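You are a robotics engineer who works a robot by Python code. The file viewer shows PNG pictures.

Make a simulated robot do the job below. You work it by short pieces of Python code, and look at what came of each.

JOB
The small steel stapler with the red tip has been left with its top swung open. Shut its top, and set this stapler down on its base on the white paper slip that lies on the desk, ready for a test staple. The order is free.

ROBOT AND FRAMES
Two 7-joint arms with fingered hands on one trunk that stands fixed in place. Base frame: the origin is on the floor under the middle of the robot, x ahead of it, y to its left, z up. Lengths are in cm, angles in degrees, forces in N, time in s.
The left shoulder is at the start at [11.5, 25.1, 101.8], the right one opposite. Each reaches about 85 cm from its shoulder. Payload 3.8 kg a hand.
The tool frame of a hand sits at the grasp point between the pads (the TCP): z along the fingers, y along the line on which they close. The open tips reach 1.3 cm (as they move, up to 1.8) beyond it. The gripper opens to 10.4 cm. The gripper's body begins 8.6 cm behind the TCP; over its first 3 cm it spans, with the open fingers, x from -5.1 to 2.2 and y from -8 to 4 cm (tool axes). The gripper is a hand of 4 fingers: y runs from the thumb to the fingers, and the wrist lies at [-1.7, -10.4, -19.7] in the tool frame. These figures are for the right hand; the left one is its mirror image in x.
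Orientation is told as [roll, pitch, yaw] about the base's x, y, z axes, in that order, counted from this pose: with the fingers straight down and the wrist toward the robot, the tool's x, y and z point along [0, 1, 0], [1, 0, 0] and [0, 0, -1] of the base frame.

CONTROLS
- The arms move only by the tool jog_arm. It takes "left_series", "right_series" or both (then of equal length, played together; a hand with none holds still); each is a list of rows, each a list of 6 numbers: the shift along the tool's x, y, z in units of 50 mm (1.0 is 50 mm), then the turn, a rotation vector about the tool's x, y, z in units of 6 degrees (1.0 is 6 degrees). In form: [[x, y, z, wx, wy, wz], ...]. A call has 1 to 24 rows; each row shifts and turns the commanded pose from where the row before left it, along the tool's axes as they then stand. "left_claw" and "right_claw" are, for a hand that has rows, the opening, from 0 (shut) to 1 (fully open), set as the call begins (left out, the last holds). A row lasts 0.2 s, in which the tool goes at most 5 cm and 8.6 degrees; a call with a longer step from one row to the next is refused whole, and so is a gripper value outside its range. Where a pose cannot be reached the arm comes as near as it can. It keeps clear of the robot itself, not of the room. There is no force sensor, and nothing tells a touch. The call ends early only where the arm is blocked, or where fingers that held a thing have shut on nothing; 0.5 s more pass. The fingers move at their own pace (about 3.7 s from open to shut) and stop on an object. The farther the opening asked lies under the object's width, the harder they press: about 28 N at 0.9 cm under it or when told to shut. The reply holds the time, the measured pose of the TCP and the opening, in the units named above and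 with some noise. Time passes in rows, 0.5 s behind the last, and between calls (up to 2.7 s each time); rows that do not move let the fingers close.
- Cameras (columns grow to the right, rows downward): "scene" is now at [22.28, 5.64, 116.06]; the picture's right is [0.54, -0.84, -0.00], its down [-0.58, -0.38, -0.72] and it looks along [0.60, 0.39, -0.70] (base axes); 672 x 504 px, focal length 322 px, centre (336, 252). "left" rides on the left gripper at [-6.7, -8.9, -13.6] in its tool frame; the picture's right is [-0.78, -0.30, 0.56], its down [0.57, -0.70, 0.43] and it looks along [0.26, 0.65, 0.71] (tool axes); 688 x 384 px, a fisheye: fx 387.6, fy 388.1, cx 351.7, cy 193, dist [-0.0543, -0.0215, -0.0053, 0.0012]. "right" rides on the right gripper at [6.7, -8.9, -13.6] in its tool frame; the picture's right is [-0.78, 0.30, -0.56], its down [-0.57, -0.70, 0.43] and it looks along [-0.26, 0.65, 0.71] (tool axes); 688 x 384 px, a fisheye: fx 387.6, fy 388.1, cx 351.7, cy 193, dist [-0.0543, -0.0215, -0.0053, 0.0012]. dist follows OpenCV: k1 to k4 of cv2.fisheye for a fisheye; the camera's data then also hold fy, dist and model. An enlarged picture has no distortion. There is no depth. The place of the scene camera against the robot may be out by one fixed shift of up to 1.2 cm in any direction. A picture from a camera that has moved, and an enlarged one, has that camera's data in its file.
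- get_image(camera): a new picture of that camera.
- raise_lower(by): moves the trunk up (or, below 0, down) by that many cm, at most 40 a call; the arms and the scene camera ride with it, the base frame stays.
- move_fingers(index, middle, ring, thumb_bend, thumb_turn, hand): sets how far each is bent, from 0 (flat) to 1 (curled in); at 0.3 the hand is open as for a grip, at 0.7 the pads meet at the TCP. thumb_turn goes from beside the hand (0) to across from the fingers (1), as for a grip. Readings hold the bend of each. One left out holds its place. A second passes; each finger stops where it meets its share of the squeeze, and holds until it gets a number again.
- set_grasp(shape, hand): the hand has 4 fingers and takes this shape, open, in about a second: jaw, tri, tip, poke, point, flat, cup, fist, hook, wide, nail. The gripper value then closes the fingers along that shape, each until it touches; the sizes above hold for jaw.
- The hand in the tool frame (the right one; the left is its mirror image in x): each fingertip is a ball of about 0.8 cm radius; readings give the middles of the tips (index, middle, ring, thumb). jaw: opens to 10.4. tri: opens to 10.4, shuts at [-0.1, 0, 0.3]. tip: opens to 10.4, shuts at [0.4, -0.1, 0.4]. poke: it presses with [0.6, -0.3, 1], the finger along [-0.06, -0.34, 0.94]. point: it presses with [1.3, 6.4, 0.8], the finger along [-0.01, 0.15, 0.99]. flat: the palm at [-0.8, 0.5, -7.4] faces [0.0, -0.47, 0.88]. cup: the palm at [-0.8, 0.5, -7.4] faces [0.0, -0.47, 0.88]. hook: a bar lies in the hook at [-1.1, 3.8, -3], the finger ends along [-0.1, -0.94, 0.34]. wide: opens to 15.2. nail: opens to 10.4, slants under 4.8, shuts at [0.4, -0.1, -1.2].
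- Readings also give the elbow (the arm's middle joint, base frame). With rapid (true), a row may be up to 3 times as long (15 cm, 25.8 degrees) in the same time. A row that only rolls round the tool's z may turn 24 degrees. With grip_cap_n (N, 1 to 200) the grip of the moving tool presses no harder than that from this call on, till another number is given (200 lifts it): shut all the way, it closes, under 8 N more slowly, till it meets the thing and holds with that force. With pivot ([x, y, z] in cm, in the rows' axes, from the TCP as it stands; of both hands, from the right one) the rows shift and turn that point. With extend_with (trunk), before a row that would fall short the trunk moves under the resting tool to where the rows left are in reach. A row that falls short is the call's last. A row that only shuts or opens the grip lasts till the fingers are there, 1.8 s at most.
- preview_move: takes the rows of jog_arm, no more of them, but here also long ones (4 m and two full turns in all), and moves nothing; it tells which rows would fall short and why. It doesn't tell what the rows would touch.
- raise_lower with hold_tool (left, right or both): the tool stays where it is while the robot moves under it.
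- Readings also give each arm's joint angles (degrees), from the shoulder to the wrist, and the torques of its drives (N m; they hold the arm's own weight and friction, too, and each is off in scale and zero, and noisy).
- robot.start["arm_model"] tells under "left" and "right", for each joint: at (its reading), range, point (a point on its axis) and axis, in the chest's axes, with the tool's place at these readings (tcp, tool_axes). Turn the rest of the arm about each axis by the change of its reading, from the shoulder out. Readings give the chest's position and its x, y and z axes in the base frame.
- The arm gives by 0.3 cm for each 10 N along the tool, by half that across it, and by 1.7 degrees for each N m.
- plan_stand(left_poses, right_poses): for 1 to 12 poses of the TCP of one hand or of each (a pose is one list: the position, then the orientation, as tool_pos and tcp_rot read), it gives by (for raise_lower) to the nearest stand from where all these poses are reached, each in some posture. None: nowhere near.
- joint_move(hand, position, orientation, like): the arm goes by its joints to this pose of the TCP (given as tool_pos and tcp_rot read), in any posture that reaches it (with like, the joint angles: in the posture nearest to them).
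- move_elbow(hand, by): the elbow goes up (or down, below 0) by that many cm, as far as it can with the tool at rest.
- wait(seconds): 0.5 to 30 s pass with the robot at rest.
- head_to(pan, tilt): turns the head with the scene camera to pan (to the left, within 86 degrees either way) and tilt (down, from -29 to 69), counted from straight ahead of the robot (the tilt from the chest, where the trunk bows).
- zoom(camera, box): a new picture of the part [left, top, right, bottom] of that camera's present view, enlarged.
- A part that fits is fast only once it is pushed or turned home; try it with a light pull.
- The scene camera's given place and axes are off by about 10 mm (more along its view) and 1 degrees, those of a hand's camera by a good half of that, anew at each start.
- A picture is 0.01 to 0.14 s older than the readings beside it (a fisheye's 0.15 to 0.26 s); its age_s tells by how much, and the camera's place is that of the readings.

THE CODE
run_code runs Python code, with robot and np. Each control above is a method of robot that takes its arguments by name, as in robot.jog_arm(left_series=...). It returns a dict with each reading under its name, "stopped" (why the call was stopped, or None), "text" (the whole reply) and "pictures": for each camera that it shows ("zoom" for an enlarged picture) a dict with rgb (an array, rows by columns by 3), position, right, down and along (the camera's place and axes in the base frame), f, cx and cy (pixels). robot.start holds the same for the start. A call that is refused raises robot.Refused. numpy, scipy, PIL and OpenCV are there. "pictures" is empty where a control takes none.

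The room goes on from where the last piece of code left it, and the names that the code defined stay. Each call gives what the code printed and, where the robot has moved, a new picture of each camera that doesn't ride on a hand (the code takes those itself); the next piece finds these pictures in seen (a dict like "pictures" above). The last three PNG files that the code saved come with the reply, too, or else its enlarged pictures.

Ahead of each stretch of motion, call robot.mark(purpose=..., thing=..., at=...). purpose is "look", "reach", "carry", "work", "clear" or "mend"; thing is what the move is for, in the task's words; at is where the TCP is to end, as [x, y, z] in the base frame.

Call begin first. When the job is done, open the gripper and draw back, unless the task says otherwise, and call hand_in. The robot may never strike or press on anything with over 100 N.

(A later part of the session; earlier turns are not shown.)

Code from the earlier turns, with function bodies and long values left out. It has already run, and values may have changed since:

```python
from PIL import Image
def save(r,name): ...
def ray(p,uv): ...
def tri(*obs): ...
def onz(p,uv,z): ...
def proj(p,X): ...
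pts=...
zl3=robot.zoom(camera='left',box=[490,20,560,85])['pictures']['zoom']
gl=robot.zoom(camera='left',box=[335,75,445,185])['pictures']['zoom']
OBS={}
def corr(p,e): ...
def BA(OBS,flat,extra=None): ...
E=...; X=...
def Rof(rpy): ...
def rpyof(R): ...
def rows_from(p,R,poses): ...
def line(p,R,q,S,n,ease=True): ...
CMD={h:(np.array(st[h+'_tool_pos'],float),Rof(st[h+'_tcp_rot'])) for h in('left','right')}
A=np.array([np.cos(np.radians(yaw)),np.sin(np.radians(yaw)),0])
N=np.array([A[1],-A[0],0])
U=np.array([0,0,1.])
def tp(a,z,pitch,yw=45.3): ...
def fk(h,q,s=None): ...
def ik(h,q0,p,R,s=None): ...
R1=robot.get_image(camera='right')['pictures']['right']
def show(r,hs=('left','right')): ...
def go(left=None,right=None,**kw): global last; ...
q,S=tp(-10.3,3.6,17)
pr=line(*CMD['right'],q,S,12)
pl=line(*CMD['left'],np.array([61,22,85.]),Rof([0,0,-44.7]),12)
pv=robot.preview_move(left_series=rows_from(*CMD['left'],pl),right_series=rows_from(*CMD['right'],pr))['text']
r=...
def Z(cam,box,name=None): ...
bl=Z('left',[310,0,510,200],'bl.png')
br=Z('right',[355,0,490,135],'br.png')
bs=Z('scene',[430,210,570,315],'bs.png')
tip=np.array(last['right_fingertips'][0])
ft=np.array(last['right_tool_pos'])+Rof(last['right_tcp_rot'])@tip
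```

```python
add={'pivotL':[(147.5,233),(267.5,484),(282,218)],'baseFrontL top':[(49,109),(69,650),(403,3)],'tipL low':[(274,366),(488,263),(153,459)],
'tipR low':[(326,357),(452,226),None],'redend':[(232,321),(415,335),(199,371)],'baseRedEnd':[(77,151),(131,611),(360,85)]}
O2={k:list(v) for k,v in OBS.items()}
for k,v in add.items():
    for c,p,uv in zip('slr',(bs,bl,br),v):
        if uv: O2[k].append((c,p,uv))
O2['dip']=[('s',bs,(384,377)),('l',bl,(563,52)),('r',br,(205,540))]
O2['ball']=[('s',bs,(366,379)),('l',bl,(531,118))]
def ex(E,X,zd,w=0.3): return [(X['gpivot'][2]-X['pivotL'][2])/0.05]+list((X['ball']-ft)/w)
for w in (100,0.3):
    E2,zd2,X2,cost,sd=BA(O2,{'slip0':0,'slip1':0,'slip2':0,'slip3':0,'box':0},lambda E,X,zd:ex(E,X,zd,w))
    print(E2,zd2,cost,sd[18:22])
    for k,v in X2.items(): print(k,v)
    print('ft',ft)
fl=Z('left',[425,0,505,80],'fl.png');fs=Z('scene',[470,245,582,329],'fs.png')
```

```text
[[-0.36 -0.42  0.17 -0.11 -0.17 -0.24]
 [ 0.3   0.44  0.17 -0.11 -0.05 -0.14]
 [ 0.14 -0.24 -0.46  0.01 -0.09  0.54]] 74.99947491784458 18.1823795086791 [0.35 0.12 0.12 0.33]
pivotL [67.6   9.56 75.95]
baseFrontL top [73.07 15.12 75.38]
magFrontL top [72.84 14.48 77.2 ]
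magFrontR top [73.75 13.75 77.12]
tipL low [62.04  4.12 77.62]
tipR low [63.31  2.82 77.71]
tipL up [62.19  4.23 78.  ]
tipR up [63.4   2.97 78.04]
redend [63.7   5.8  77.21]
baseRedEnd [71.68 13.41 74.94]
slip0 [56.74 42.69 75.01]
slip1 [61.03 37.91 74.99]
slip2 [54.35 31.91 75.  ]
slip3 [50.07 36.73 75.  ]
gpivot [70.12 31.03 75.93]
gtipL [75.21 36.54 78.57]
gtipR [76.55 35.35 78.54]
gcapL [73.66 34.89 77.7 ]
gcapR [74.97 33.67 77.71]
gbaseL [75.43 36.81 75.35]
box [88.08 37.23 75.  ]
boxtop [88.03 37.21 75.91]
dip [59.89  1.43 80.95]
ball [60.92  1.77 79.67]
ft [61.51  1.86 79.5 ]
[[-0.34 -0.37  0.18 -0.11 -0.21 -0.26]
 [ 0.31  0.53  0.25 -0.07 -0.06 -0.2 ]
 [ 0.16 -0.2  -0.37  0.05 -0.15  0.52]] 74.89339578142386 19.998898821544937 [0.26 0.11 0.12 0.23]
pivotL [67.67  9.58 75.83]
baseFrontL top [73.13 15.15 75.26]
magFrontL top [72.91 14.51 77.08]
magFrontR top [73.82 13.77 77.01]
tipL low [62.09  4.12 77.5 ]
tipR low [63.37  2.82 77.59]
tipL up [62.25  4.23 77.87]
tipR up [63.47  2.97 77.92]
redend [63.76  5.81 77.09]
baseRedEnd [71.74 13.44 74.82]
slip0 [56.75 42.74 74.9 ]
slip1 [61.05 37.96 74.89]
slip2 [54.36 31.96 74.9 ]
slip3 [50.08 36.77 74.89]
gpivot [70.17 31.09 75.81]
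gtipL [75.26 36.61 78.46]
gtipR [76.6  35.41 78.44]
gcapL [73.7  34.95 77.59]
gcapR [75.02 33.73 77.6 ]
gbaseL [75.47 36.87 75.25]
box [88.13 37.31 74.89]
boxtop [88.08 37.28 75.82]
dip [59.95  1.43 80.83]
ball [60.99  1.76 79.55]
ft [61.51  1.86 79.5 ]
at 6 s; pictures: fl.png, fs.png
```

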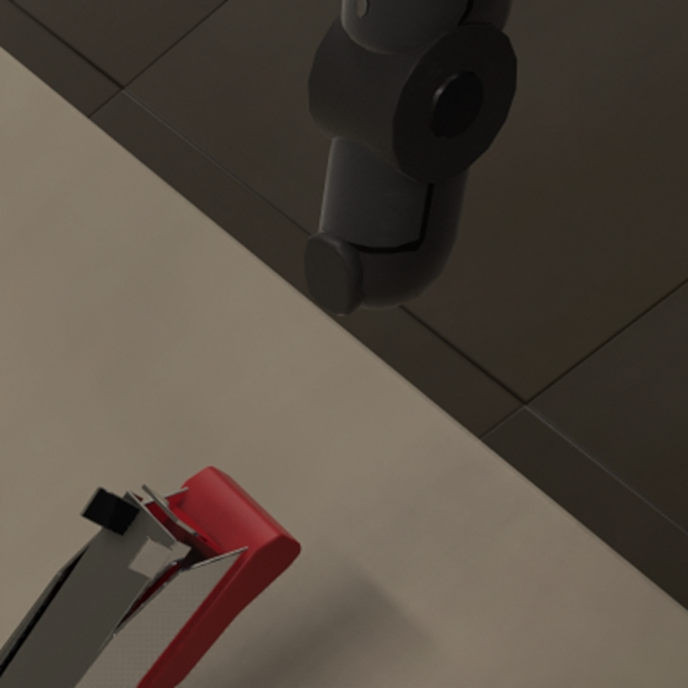

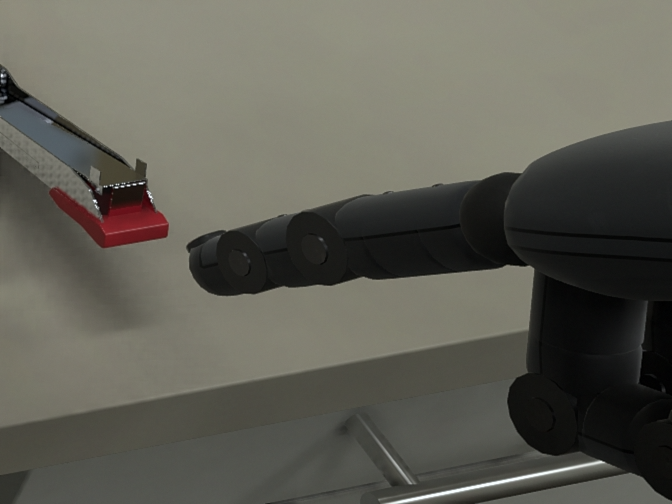

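```python
PV=np.array([68.2,9.01,75.9]);OFF=0.35*A+0.17*N-0.05*U
def tp(a,z,pitch,yw=45.3):
    S=Rof([0,pitch,yw]);return (PV+OFF+a*A+z*U-S@tip,S)
ps=[tp(-10.15,2.9,15.5),tp(-9.9,1.8,13.5),tp(-9.3,0.9,11.5),tp(-8.5,0.45,10.3),tp(-7.85,0.38,10)]
robot.mark(purpose='reach',thing='top of the stapler with the red tip',at=[float(v) for v in ps[-1][0]])
r=go(right=ps)
cl=Z('left',[370,0,520,150],'cl.png');cr=Z('right',[355,10,490,145],'cr.png');cs=Z('scene',[430,210,570,315],'cs.png')
```

```text
t 7.0 stopped None chest [10.08, 0.04, 102.09]
right [57.27, -4.66, 75.46] [0.1, 10.1, 45.3] cmd [57.3  -4.72 75.51] [-0.  10.  45.3] w 14.39 [0.0, 1.0, 1.0, 0.3, 0.98]
  tips [[1.74, 9.65, -2.43], [-1.1, -0.76, -5.58], [-3.01, -1.02, -6.28], [0.02, -5.99, 0.15]] 
  q [96.4, 28.8, -87.4, 100.3, -110.3, 65.8, -151.3] tq [17.47, 1.79, 8.03, 0.61, -0.49, -0.51, -0.05]
at 7 s; pictures: scene, cl.png, cr.png, cs.png
```

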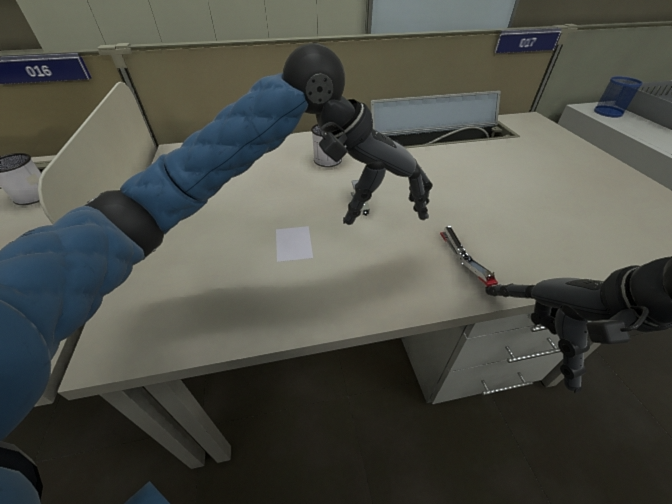

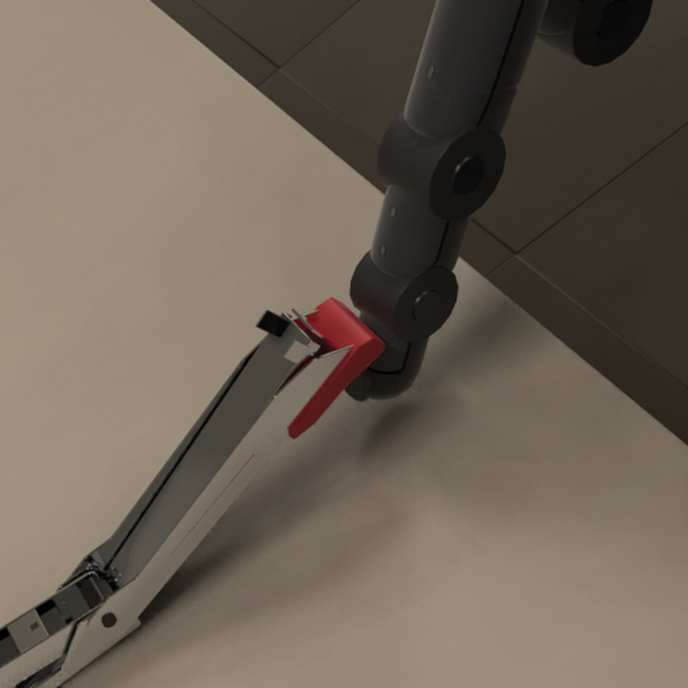

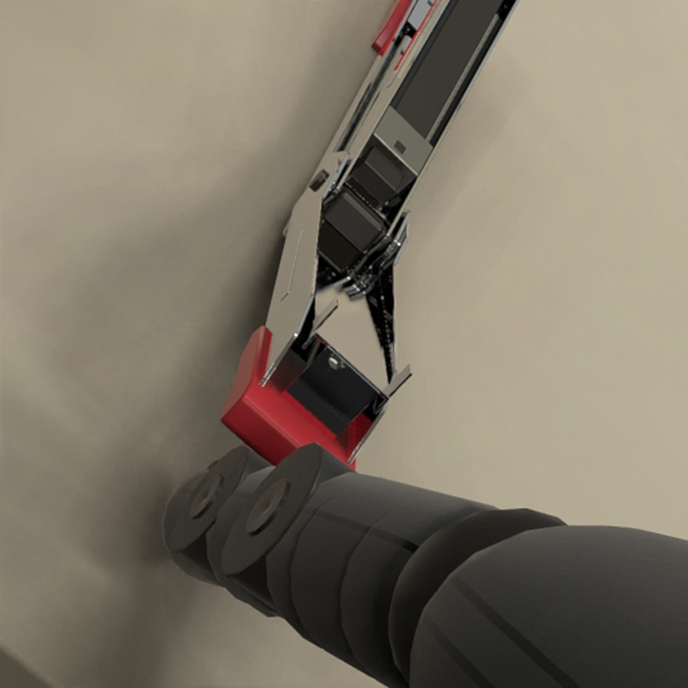

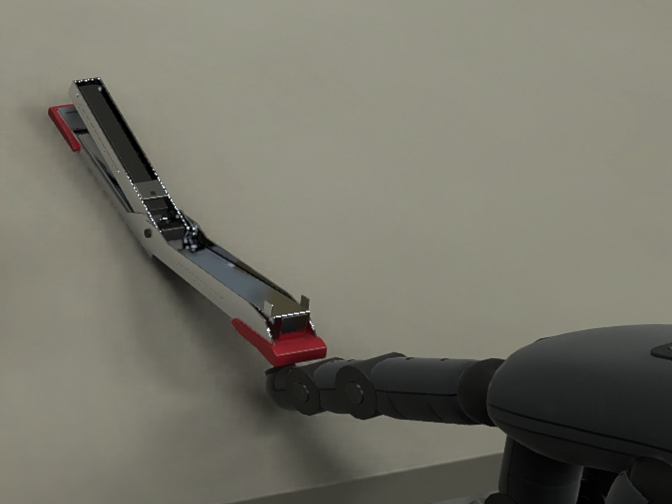

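```python
E2,zd2,X2,cost,sd=BA(O2,{'slip0':0,'slip1':0,'slip2':0,'slip3':0,'box':0},lambda E,X,zd:ex(E,X,zd,0.5))
def T(s=None,l=None,r=None):
    o=[(corr(v[0],E2[i]),v[1]) for i,v in enumerate((s,l,r)) if v];P,e=tri(*o);d=P-PV
    return P,np.array([d@A,d@N,d[2]]),e
print('dip',T((cs,(299,394)),(cl,(427,305)),(cr,(209,494))))
print('pip',T((cs,(353,392)),(cl,(468,175)),(cr,(266,506))))
print('tipL',T((cs,(274,366)),(cl,(385,347)),(cr,(221,418))))
print('tipR',T((cs,(326,357)),(cl,(337,299))))
print('piv',T((cs,(147.5,233)),(cl,(109,620)),(cr,(318,180))))
print(zd2)
```

```text
dip (array([61.48,  3.16, 77.41]), array([-8.88, -0.66,  1.51]), [0.03, 0.06, 0.06])
pip (array([60.4 ,  1.98, 79.35]), array([-10.48,  -0.6 ,   3.45]), [0.07, 0.05, 0.02])
tipL (array([62.07,  4.17, 77.5 ]), array([-7.75, -0.95,  1.6 ]), [0.07, 0.07, 0.03])
tipR (array([63.43,  2.8 , 77.52]), array([-7.77,  0.98,  1.62]), [0.02, 0.02])
piv (array([67.66,  9.59, 75.83]), array([ 0.03, -0.79, -0.07]), [0.04, 0.05, 0.01])
74.93743740177528
at 7 s; pictures: none, as the robot has not moved
```

```python
OFF=0.35*A+0.05*N-0.05*U
def arc1(th): 
    t=np.radians(th);return tp(-8.0*np.cos(t)+0.05,8.0*np.sin(t)-1.25,10)
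ps=[arc1(t) for t in (16,21,27,34,41,48,54,58)]
robot.mark(purpose='work',thing='top of the stapler with the red tip',at=[float(v) for v in tp(6.2,2.9,10,38)[0]])
r=go(right=ps)
cl=Z('left',[300,0,500,200],'cl.png');cs=Z('scene',[420,190,560,295],'cs.png')
```

```text
t 8.9 stopped None chest [10.07, 0.05, 102.13]
right [59.85, -1.99, 80.74] [0.1, 10.2, 45.3] cmd [59.79 -2.03 80.67] [-0.  10.  45.3] w 14.38 [0.0, 1.0, 1.0, 0.3, 0.98]
  tips [[1.74, 9.65, -2.43], [-1.1, -0.76, -5.58], [-3.01, -1.02, -6.28], [0.02, -5.99, 0.15]] 
  q [102.0, 22.8, -85.4, 92.2, -104.0, 69.0, -154.3] tq [18.22, 0.87, 7.74, -0.14, -0.48, -0.41, -0.1]
at 9 s; pictures: scene, cl.png, cs.png
```

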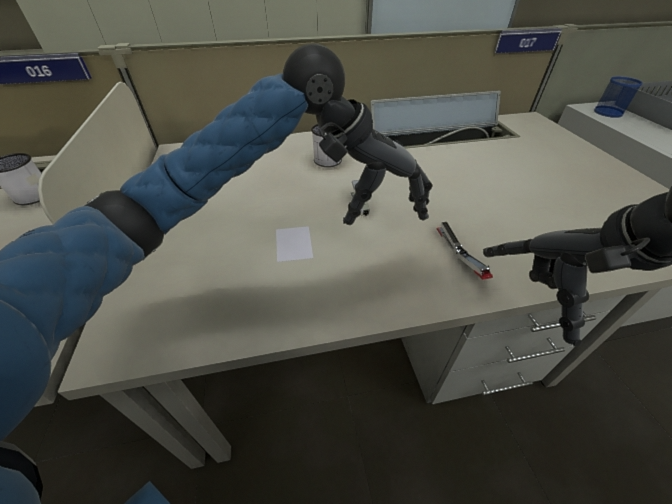

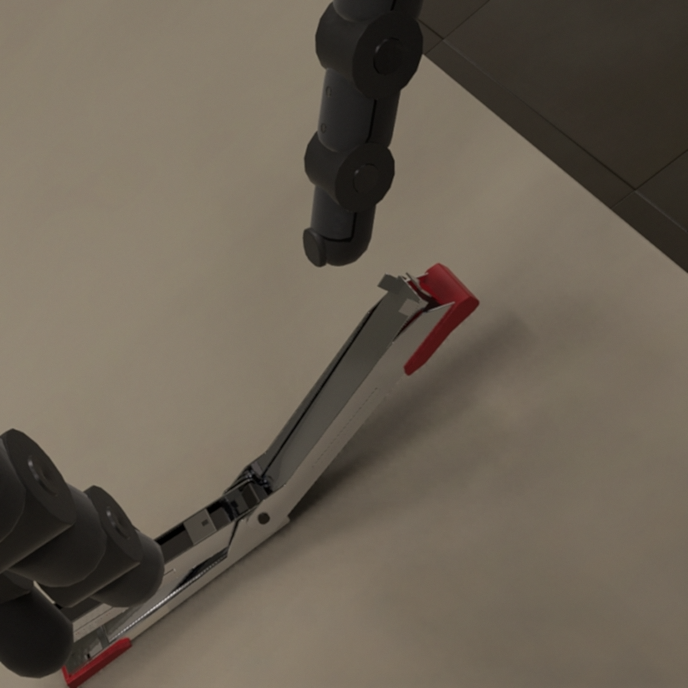

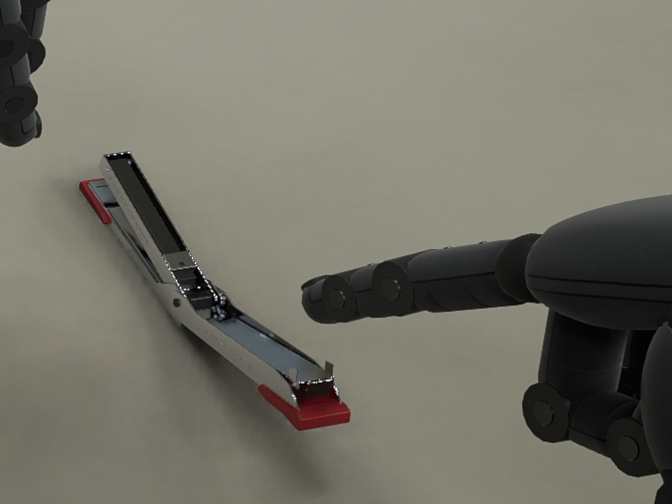

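```python
cr=Z('right',[290,0,490,200],'cr.png')
for k,s_,l_ in [('piv',(176.5,302),(263.5,518)),('tipL',(299,431),(479,302)),('tipR',(350,421),(442,264)),('redend',(259,386),(407,373)),('baseF',(79,183),(68,682)),('baseRedEnd',(107,223),(130,642))]:
    print(k,T((cs,s_),(cl,l_)))
```

```text
piv (array([68.71, 10.64, 75.79]), array([ 1.52, -0.78, -0.11]), [0.04, 0.04])
tipL (array([63.17,  5.12, 77.36]), array([-6.3 , -0.84,  1.46]), [0.03, 0.03])
tipR (array([64.52,  3.81, 77.44]), array([-6.28,  1.04,  1.54]), [0.03, 0.03])
redend (array([64.88,  6.82, 76.93]), array([-3.89, -0.82,  1.03]), [0.06, 0.06])
baseF (array([74.04, 16.28, 75.3 ]), array([ 9.28, -0.96, -0.6 ]), [0.03, 0.03])
baseRedEnd (array([72.7 , 14.54, 74.89]), array([ 7.1 , -0.69, -1.01]), [0.03, 0.03])
at 9 s; pictures: cr.png
```

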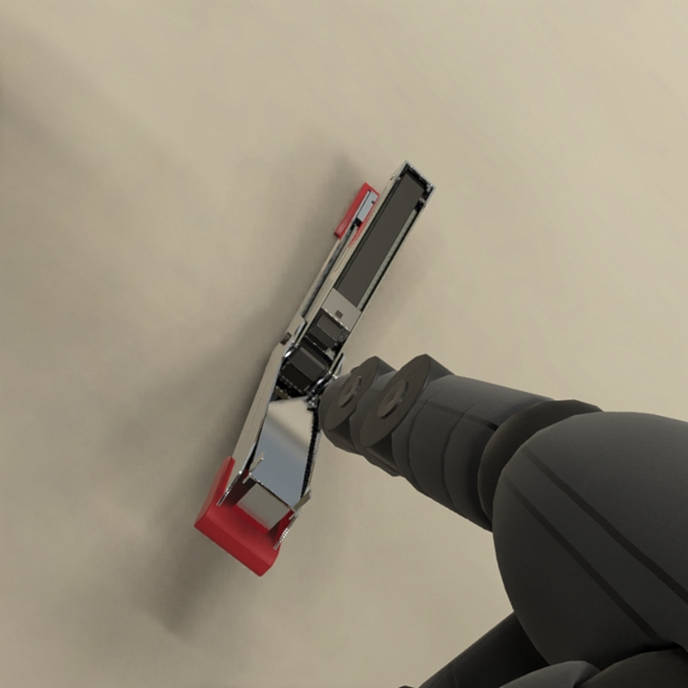

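```python
def onn(p,uv,n,PVx):
    o,d=ray(p,uv);t=(n-(o-PVx)@N)/(d@N);P=o+t*d-PVx;return np.array([P@A,P[2]])
pc=corr(zl3,E2[1]);pv0=onn(pc,(555,371),-0.8,PV);print(pv0)
for k,uv,n in [('mag top front',(100,385),-.58),('mag bot front',(102,412),-.58),('mag top rear',(500,352),-.58),('mag top mid',(250,372),-.58),('mag bot mid',(250,401),-.58),('foot top',(90,466),-.95),('foot bot',(93,478),-.95),('anvil',(104,455),-.7),('base rear bot',(596,396),-.78),('base mid top',(350,417),-.75),('base mid bot',(350,434),-.75)]:
    print(k,onn(pc,uv,n,PV)-pv0)
pc=corr(gl,E2[1]);GP=X2['gpivot']+0.8*N;pv0=onn(pc,(475,420),-0.8,GP);print(pv0)
lt=np.array(last['left_fingertips'][0]);lf=np.array(last['left_tool_pos'])+Rof(last['left_tcp_rot'])@lt;print(last['left_tool_pos'],last['left_tcp_rot'],lf)
from PIL import ImageDraw
def mark(p,ci,balls,name):
    im=Image.fromarray(np.asarray(p['rgb']).astype('uint8'));d=ImageDraw.Draw(im);pc=corr(p,E2[ci])
    for P,rad in balls:
        v=P-pc['position'];v/=np.linalg.norm(v);e1=np.cross(v,U);e1/=np.linalg.norm(e1);e2=np.cross(v,e1)
        d.line([tuple(proj(pc,P+rad*(np.cos(t)*e1+np.sin(t)*e2))) for t in np.linspace(0,6.3,40)],fill=(0,255,0))
    im.save(name)
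def tips(h,r=None):
    r=r or last;return [np.array(r[h+'_tool_pos'])+Rof(r[h+'_tcp_rot'])@np.array(t) for t in r[h+'_fingertips']]
B=[(P,0.8) for P in tips('left')+tips('right')]
mark(Z('scene',[330,160,510,295]),0,B,'a.png');mark(Z('left',[270,50,450,230]),1,B,'b.png');mark(cr,2,B,'c.png')
```

```text
[0.   0.01]
mag top front [7.29 1.21]
mag bot front [7.41 0.53]
mag top rear [0.81 0.42]
mag top mid [4.73 0.91]
mag bot mid [4.86 0.21]
foot top [ 7.79 -0.44]
foot bot [ 7.81 -0.77]
anvil [ 7.59 -0.46]
base rear bot [-0.54 -0.75]
base mid top [ 3.25 -0.4 ]
base mid bot [ 3.32 -0.82]
[ 0.04 -0.02]
[60.8, 22.15, 85.06] [-0.1, 0.3, -44.7] [64.08 17.18 84.7 ]
at 9 s; pictures: a.png, b.png, c.png
```

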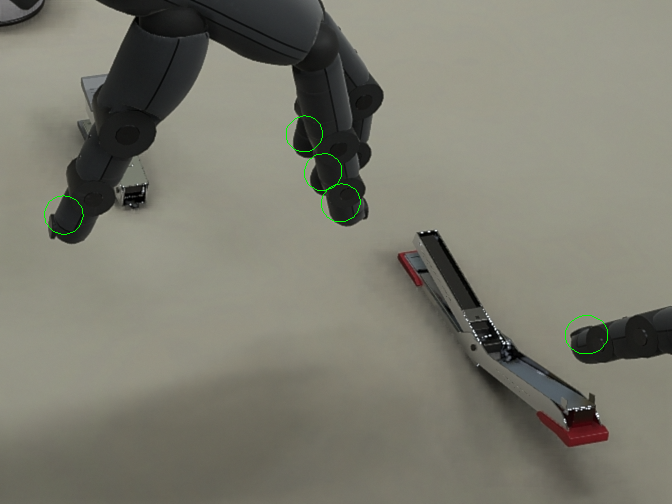

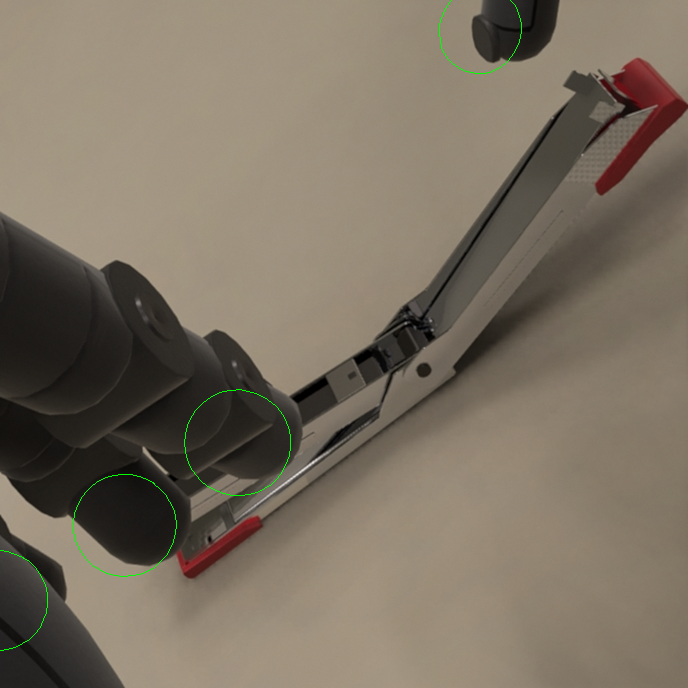

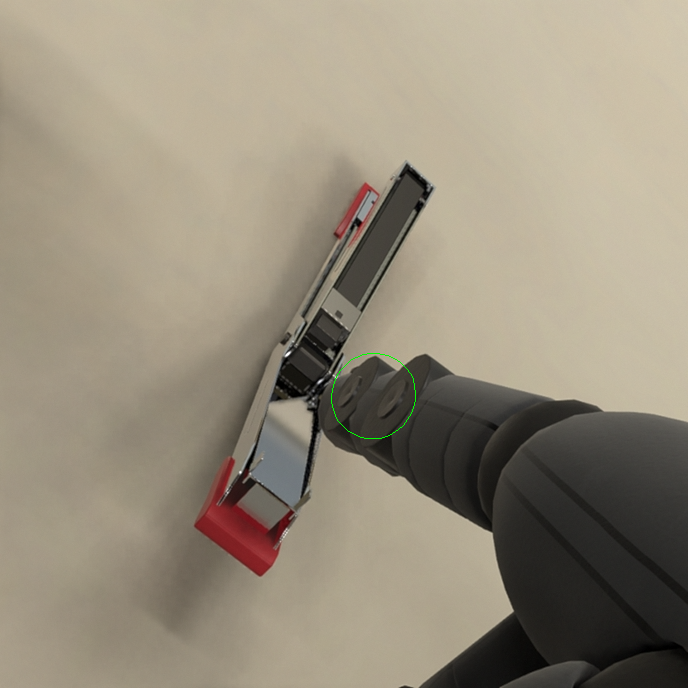

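```python
sa=Z('scene',[330,160,510,295]);la=Z('left',[270,50,450,230])
Pv,_,e=T((sa,(346,208)),(la,(253,432)));d=lf-Pv;print(Pv,e,d@A,d@N,d[2])
PV=np.array([68.2,9.01,75.83])+1.5*A+0.03*N
yaw=45.6;A=np.array([np.cos(np.radians(yaw)),np.sin(np.radians(yaw)),0]);N=np.array([A[1],-A[0],0])
OFFL=0.25*A
SL=Rof([-6,0,-44.4])
def lp(a,n,z,S=SL): return (PV+OFFL+a*A+n*N+z*U-S@lt,S)
pr=[tp(-6.4,5.7,10),tp(-7.7,5.6,10),tp(-9.2,4.7,10),tp(-10.0,3.3,10),tp(-10,1.9,10),tp(-9.3,0.85,10),tp(-8.5,0.42,10),tp(-7.85,0.35,10)]
q,S=lp(5.3,0,2.6)
pl=line(*CMD['left'],q,S,8)
pl=[(p+U*1.6*np.sin(np.pi*(i+1)/8),R) for i,(p,R) in enumerate(pl)]
pv=robot.preview_move(left_series=rows_from(*CMD['left'],pl+[lp(5.3,0,0.7)]),right_series=rows_from(*CMD['right'],pr+[tp(6.3,1.7,8,35)]))['text'];print(pv)
if 'short' not in pv:
    robot.mark(purpose='mend',thing='stapler with the red tip: hold its base and get under its top again',at=[float(v) for v in q])
    r=go(left=pl,right=pr)
    dl=Z('left',[270,30,500,260],'dl.png');ds=Z('scene',[390,185,540,297],'ds.png');dr=Z('right',[355,0,500,145],'dr.png')
```

```text
[64.03 16.91 84.57] [0.02, 0.02] 0.23205025282159347 -0.15346717602601803 0.13160862845137444
every row is in reach
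left fingertips at the last pose, as now bent (base frame): [[73.0, 13.9, 76.6], [74.7, 15.5, 76.3], [76.4, 17.2, 76.4], [65.4, 23.1, 76.7]]
right fingertips at the last pose, as now bent (base frame): [[73.9, 14.7, 77.6], [67.5, 6.8, 82.2], [68.4, 5.1, 82.8], [61.9, 4.2, 77.3]]
t 10.9 stopped None chest [10.08, 0.02, 102.13]
left [69.76, 18.94, 78.58] [-6.1, -0.1, -44.5] cmd [69.87 18.99 78.63] [ -6.    0.  -44.4] w 10.36 [0.3, 0.3, 0.3, 0.3, 0.98]
  tips [[-1.22, 5.83, 0.33], [1.1, 6.0, 0.4], [3.51, 6.01, 0.01], [0.04, -5.99, 0.06]] 
  q [75.3, 29.4, -40.9, 73.4, 69.9, -76.8, -15.7] tq [14.03, 1.48, 3.8, 4.76, 0.43, 0.74, 0.03]
right [58.45, -3.54, 75.48] [0.0, 10.2, 45.4] cmd [58.32 -3.62 75.41] [-0.  10.  45.3] w 14.38 [0.0, 1.0, 1.0, 0.3, 0.98]
  tips [[1.74, 9.65, -2.43], [-1.1, -0.76, -5.58], [-3.01, -1.02, -6.28], [0.02, -5.99, 0.15]] 
  q [96.9, 26.3, -88.1, 96.5, -109.5, 64.9, -152.4] tq [16.84, 0.68, 7.52, -0.14, -0.47, -0.52, -0.1]
at 11 s; pictures: scene, dl.png, ds.png, dr.png
```

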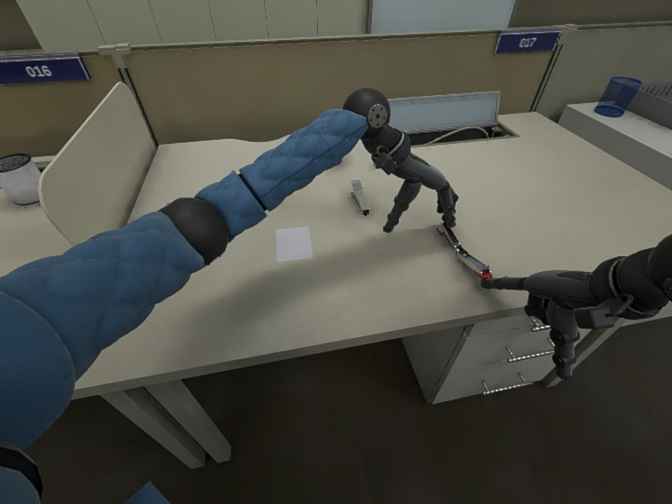

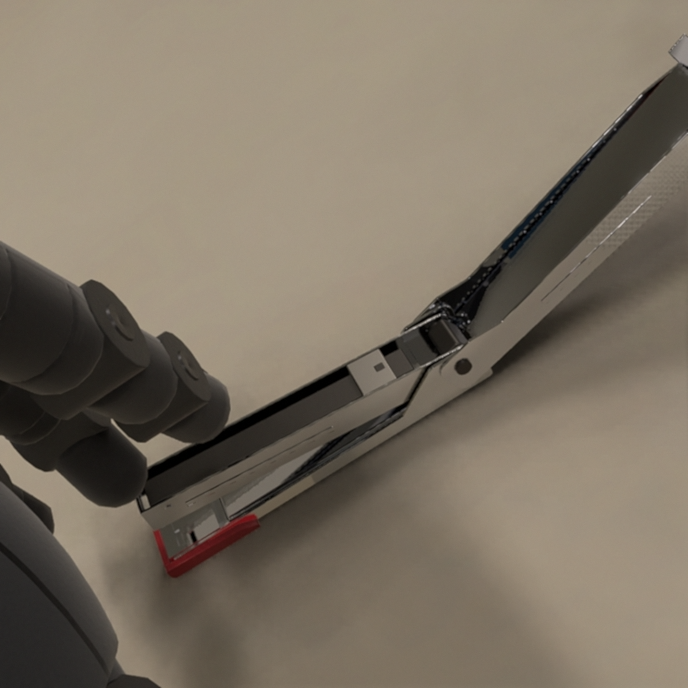

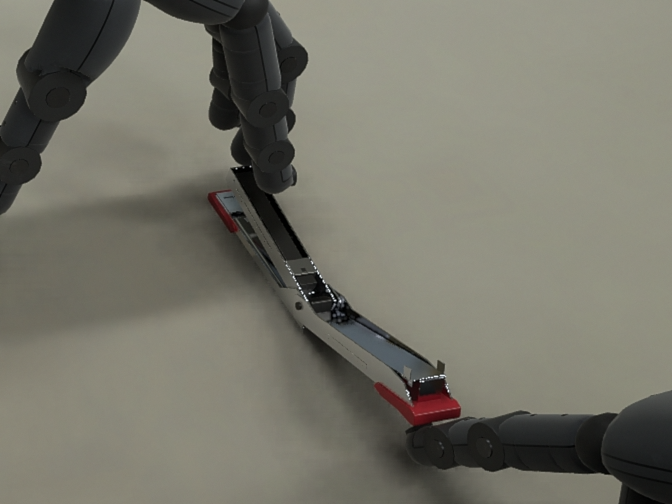

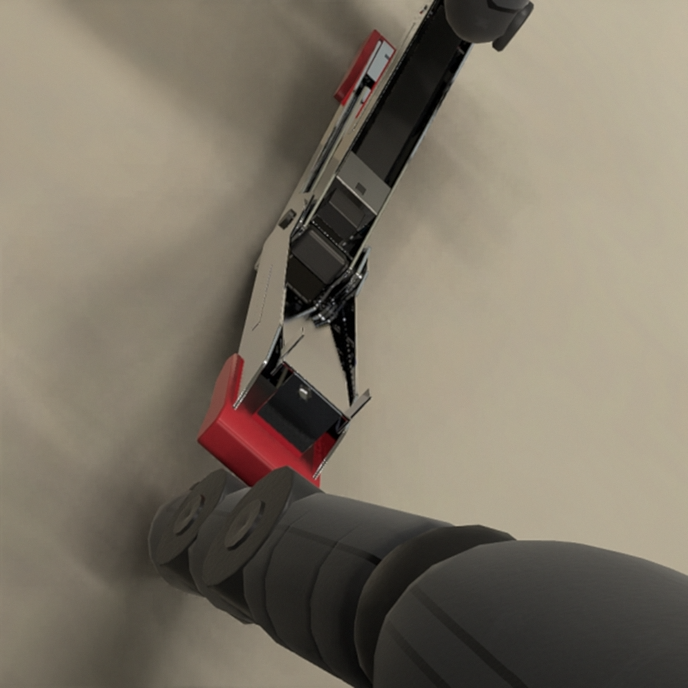

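```python
print('lball',T((ds,(274,173)),(dl,(192,406)),(dr,(483,5))))
print('piv',T((ds,(298.5,306)),(dl,(463,366)),(dr,(287,218))))
print('pusher',T((ds,(303,269)),(dl,(379,367)),(dr,(360,188))))
print('magFL',T((ds,(231,168)),(dl,(140,514))))
print('foot',T((ds,(208,194)),(dl,(169,571)),(dr,(375,30))))
print('dip',T((ds,(435,447)),None,(dr,(189,514))))
print('tipL',T((ds,(413,424)),None,(dr,(197,438))))
```

```text
lball (array([72.99, 13.76, 78.21]), array([5.25, 0.06, 2.38]), [0.1, 0.09, 0.19])
piv (array([68.92, 10.68, 75.65]), array([ 0.2 , -0.69, -0.18]), [0.05, 0.1, 0.11])
pusher (array([70.53, 11.16, 76.13]), array([1.67, 0.12, 0.3 ]), [0.04, 0.09, 0.12])
magFL (array([74.45, 15.69, 76.76]), array([ 7.65, -0.25,  0.93]), [0.03, 0.03])
foot (array([74.34, 16.31, 75.1 ]), array([ 8.01, -0.76, -0.73]), [0.04, 0.12, 0.08])
dip (array([62.84,  4.17, 77.09]), array([-8.71, -0.48,  1.26]), [0.05, 0.05])
tipL (array([63.08,  5.12, 77.47]), array([-7.86, -0.97,  1.64]), [0.06, 0.06])
at 11 s; pictures: none, as the robot has not moved
```

```python
pl=[lp(6.0,0.07,2.55),lp(6.35,0.1,2.25),lp(6.35,0.1,1.8),lp(6.35,0.1,1.35),lp(6.35,0.1,1.0),lp(6.35,0.1,0.78)]
robot.mark(purpose='work',thing='stapler with the red tip: hold its base down',at=[float(v) for v in pl[-1][0]])
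r=go(left=pl)
dl=Z('left',[270,30,500,260],'dl.png');ds=Z('scene',[400,195,512,279],'ds.png');dr=Z('right',[355,0,500,145],'dr.png')
```

```text
t 12.3 stopped None chest [10.05, 0.02, 102.13]
left [70.6, 19.58, 77.28] [-6.1, -0.4, -44.6] cmd [70.67 19.67 76.81] [ -6.    0.  -44.4] w 10.36 [0.3, 0.3, 0.3, 0.3, 0.98]
  tips [[-1.22, 5.83, 0.33], [1.1, 6.0, 0.4], [3.51, 6.01, 0.01], [0.04, -5.99, 0.06]] 
  q [74.5, 28.9, -40.7, 70.5, 70.1, -75.0, -18.7] tq [12.93, 1.54, 2.95, 3.36, 0.15, 0.54, -0.02]
at 12 s; pictures: scene, dl.png, ds.png, dr.png
```

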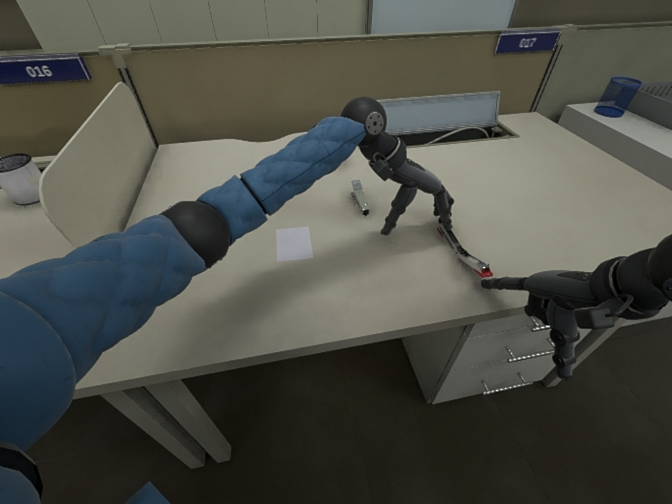

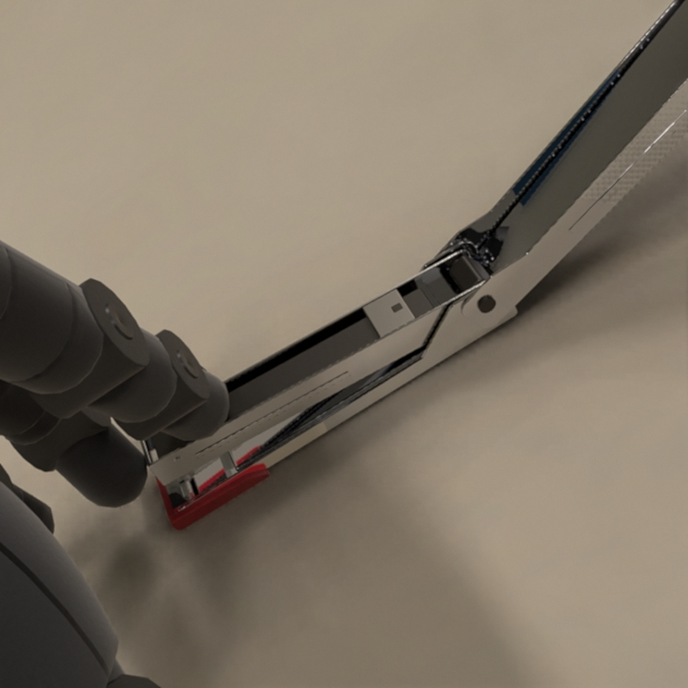

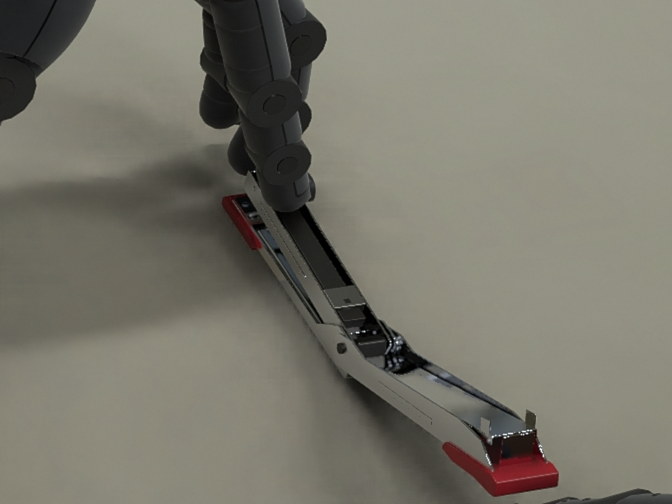

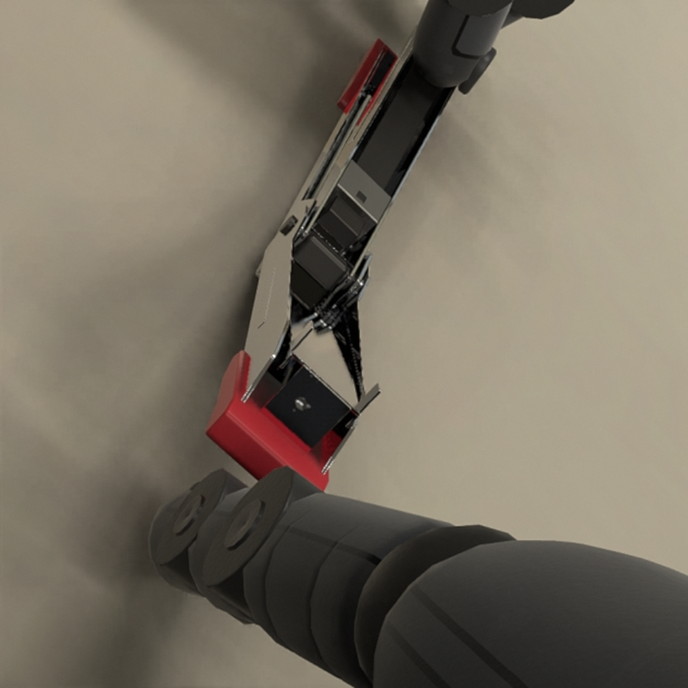

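```python
OFF=0.33*A-0.1*N-0.05*U
ps=[arc1(t) for t in (16,20,25,30,36,42,47,51)]
robot.mark(purpose='work',thing='top of the stapler with the red tip',at=[float(v) for v in tp(6.2,2.9,10,38)[0]])
r=go(right=ps);show(r,['left'])
dl=Z('left',[270,0,540,260],'dl.png');ds=Z('scene',[400,190,540,295],'ds.png')
```

```text
t 14.1 stopped None chest [10.07, 0.03, 102.13]
right [60.18, -1.52, 80.13] [-0.1, 10.0, 45.3] cmd [60.2  -1.48 80.03] [-0.  10.  45.3] w 14.41 [0.0, 1.0, 1.0, 0.3, 0.98]
  tips [[1.72, 9.6, -2.44], [-1.1, -0.76, -5.58], [-3.01, -1.02, -6.28], [0.02, -5.99, 0.15]] 
  q [101.2, 21.6, -85.4, 90.4, -104.7, 68.6, -154.9] tq [18.14, 0.65, 7.95, 0.06, -0.37, -0.45, -0.15]
t 14.1 stopped None chest [10.07, 0.03, 102.13]
left [70.64, 19.56, 77.28] [-6.1, -0.5, -44.6] cmd [70.67 19.67 76.81] [ -6.    0.  -44.4] w 10.39 [0.3, 0.3, 0.3, 0.3, 0.98]
  tips [[-1.22, 5.83, 0.33], [1.1, 6.0, 0.4], [3.51, 6.01, 0.01], [0.04, -5.99, 0.06]] 
  q [74.5, 28.9, -40.7, 70.4, 70.1, -75.0, -18.7] tq [12.9, 2.21, 2.83, 3.63, 0.14, 0.26, -0.05]
at 14 s; pictures: scene, dl.png, ds.png
```

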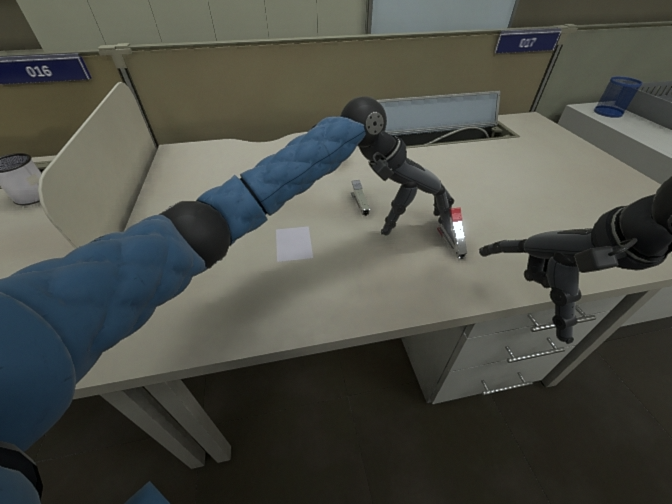

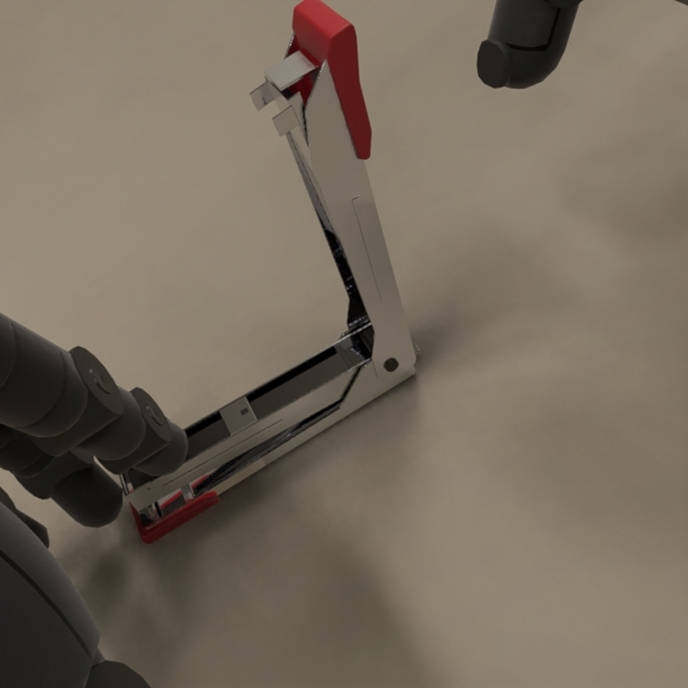

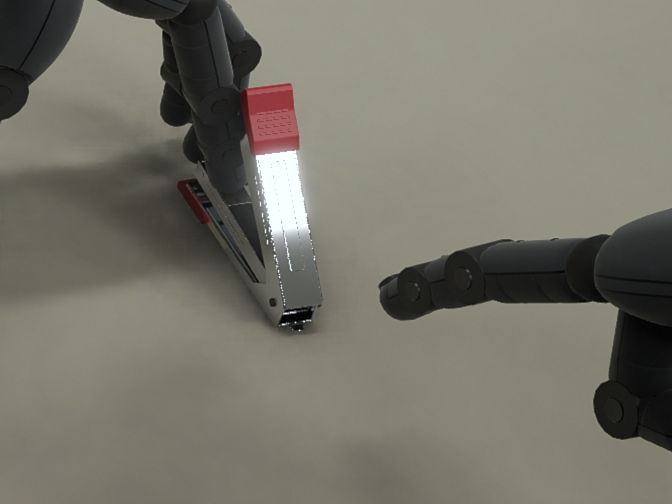

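```python
for k,s_,l_ in [('piv',(272.5,302),(391,365)),('tipL',(247,89),(353,26)),('tipR',(291,84),(317,-3)),('capL',(255,154),(369,157)),('foot',(178,183),(144,538))]:
    print(k,T((ds,s_),(dl,l_)))
dl2=Z('left',[270,0,540,260],'dl.png');dr=Z('right',[290,0,490,200],'dr.png')
```

```text
piv (array([68.91, 10.62, 75.7 ]), array([ 0.15, -0.66, -0.13]), [0.01, 0.01])
tipL (array([65.57, 13.31, 86.06]), array([-0.27, -4.93, 10.23]), [0.4, 0.4])
tipR (array([66.58, 12.21, 85.98]), array([-0.35, -3.43, 10.15]), [0.47, 0.47])
capL (array([66.35, 12.55, 83.44]), array([-0.26, -3.84,  7.61]), [0.2, 0.2])
foot (array([74.37, 16.2 , 75.14]), array([ 7.95, -0.66, -0.69]), [0.04, 0.04])
at 14 s; pictures: dl.png, dr.png
```

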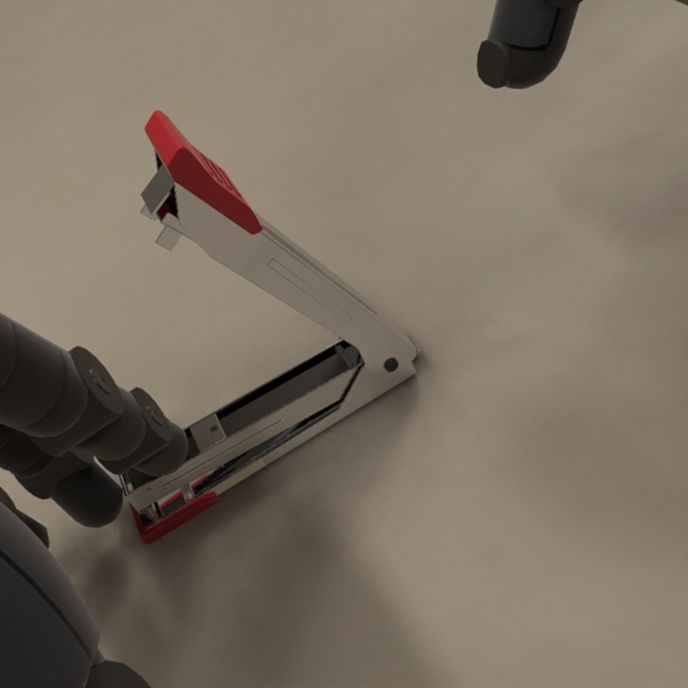

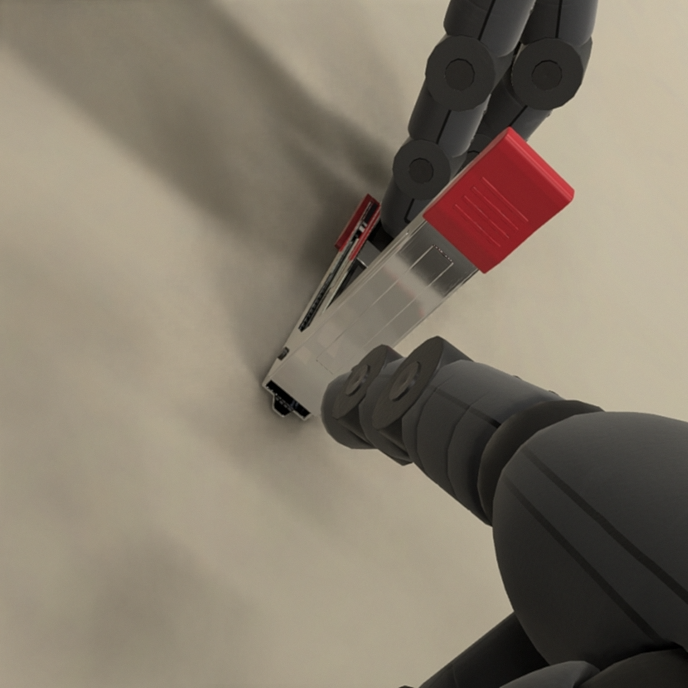

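```python
dl=Z('left',[270,0,540,260],'dl.png');ds=Z('scene',[400,190,540,295],'ds.png');dz=Z('left',[290,110,400,220],'dz.png')
```

```text
at 14 s; pictures: dl.png, ds.png, dz.png
```

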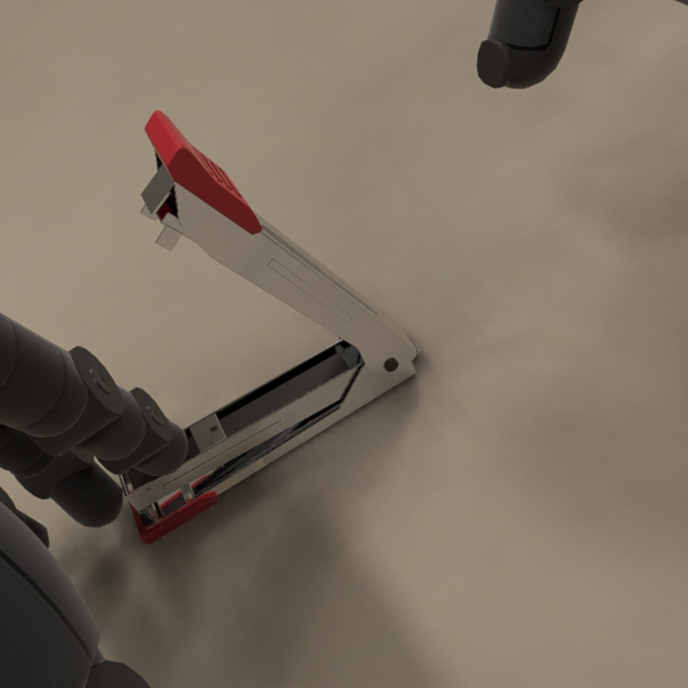

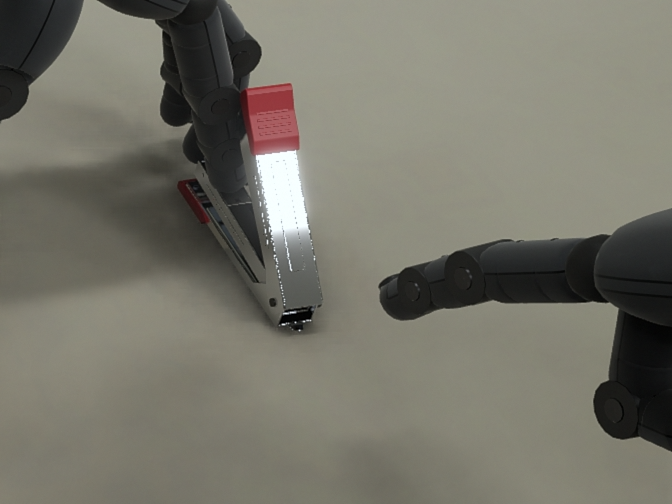

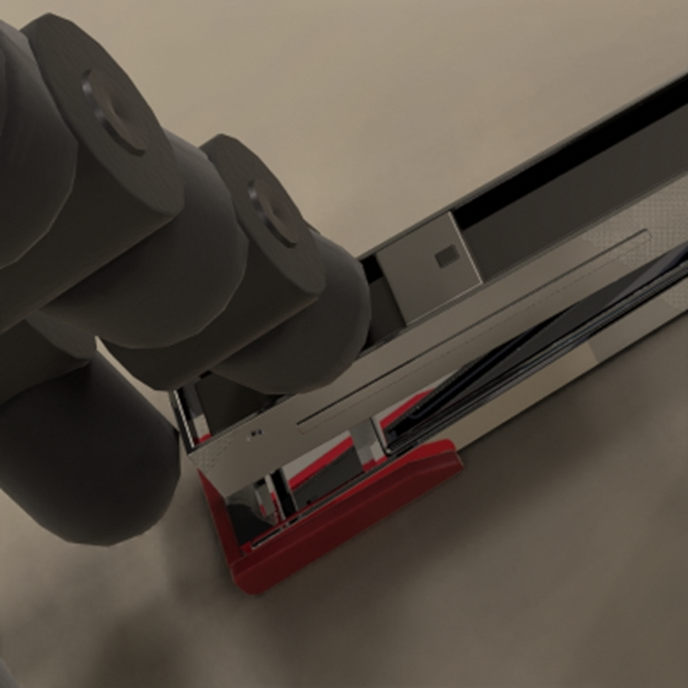

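```python
for k,s_,l_,r_ in [('piv',(272.5,302),(391,365),(284,353)),('tipL',(247,89),(184,148),(509,127)),('tipR',(291,84),(160,110),(574,193)),('capL',(255,154),(260,231),(424,216))]:
    print(k,T((ds,s_),(dl,l_),(dr,r_)))
pl=[lp(6.35,0.1,1.4),lp(6.4,0.1,2.05),lp(7.0,0.1,2.6),lp(8.2,0.05,3.2),lp(9.5,-0.2,3.9),lp(10.2,-1.0,4.8),lp(10.2,-2.2,5.8),lp(10.0,-3.0,6.3)]
def arc2(ang,rad,pitch=10,yw=45.3):
    t=np.radians(ang);return tp(-rad*np.cos(t),rad*np.sin(t),pitch,yw)
pr=[arc2(a_,7.0,p_,y_) for a_,p_,y_ in zip(np.linspace(51,95,8),np.linspace(9.5,4,8),np.linspace(45,42,8))]
pv=robot.preview_move(left_series=rows_from(*CMD['left'],pl),right_series=rows_from(*CMD['right'],pr))['text'];print(pv)
if 'short' not in pv:
    robot.mark(purpose='work',thing='top of the stapler with the red tip',at=[float(v) for v in pr[-1][0]])
    r=go(left=pl,right=pr)
    ds=Z('scene',[400,190,540,295],'ds.png');dr=Z('right',[270,30,490,250],'dr.png');dl=Z('left',[300,0,540,240],'dl.png')
```

```text
piv (array([68.9 , 10.64, 75.71]), array([ 0.15, -0.68, -0.12]), [0.02, 0.01, 0.01])
tipL (array([69.93, 12.61, 83.38]), array([ 2.28, -1.32,  7.55]), [1.35, 0.56, 1.1])
tipR (array([71.19, 11.3 , 83.35]), array([2.23, 0.5 , 7.52]), [1.46, 0.55, 1.21])
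capL (array([69.71, 11.97, 80.94]), array([ 1.67, -1.03,  5.11]), [1.04, 0.43, 0.87])
every row is in reach
left fingertips at the last pose, as now bent (base frame): [[74.2, 19.3, 82.2], [75.9, 20.9, 81.9], [77.6, 22.6, 82.0], [66.6, 28.5, 82.3]]
right fingertips at the last pose, as now bent (base frame): [[69.8, 10.7, 83.0], [64.2, 1.9, 86.7], [65.3, 0.3, 87.4], [59.3, -1.1, 81.4]]
t 17.1 stopped None chest [10.1, 0.06, 102.12]
left [70.86, 24.28, 82.5] [-6.1, -0.1, -44.7] cmd [71.01 24.45 82.33] [ -6.    0.  -44.4] w 10.31 [0.32, 0.3, 0.3, 0.3, 0.98]
  tips [[-1.19, 5.5, 0.4], [1.1, 6.0, 0.4], [3.51, 6.01, 0.01], [0.04, -5.99, 0.06]] 
  q [79.8, 32.1, -37.9, 67.9, 73.6, -81.7, -21.8] tq [14.78, 1.55, 3.55, 4.19, 0.6, 0.67, 0.05]
right [63.62, 2.81, 81.15] [-0.2, 4.1, 42.0] cmd [63.75  2.95 81.  ] [ 0.  4. 42.] w 14.52 [0.0, 1.0, 1.0, 0.3, 0.98]
  tips [[1.71, 9.71, -2.43], [-1.1, -0.76, -5.58], [-3.01, -1.02, -6.28], [0.02, -5.99, 0.15]] 
  q [101.3, 15.4, -84.8, 83.0, -109.2, 64.2, -151.8] tq [19.23, 1.01, 8.01, -0.09, -0.41, -0.52, -0.17]
at 17 s; pictures: scene, ds.png, dr.png, dl.png
```

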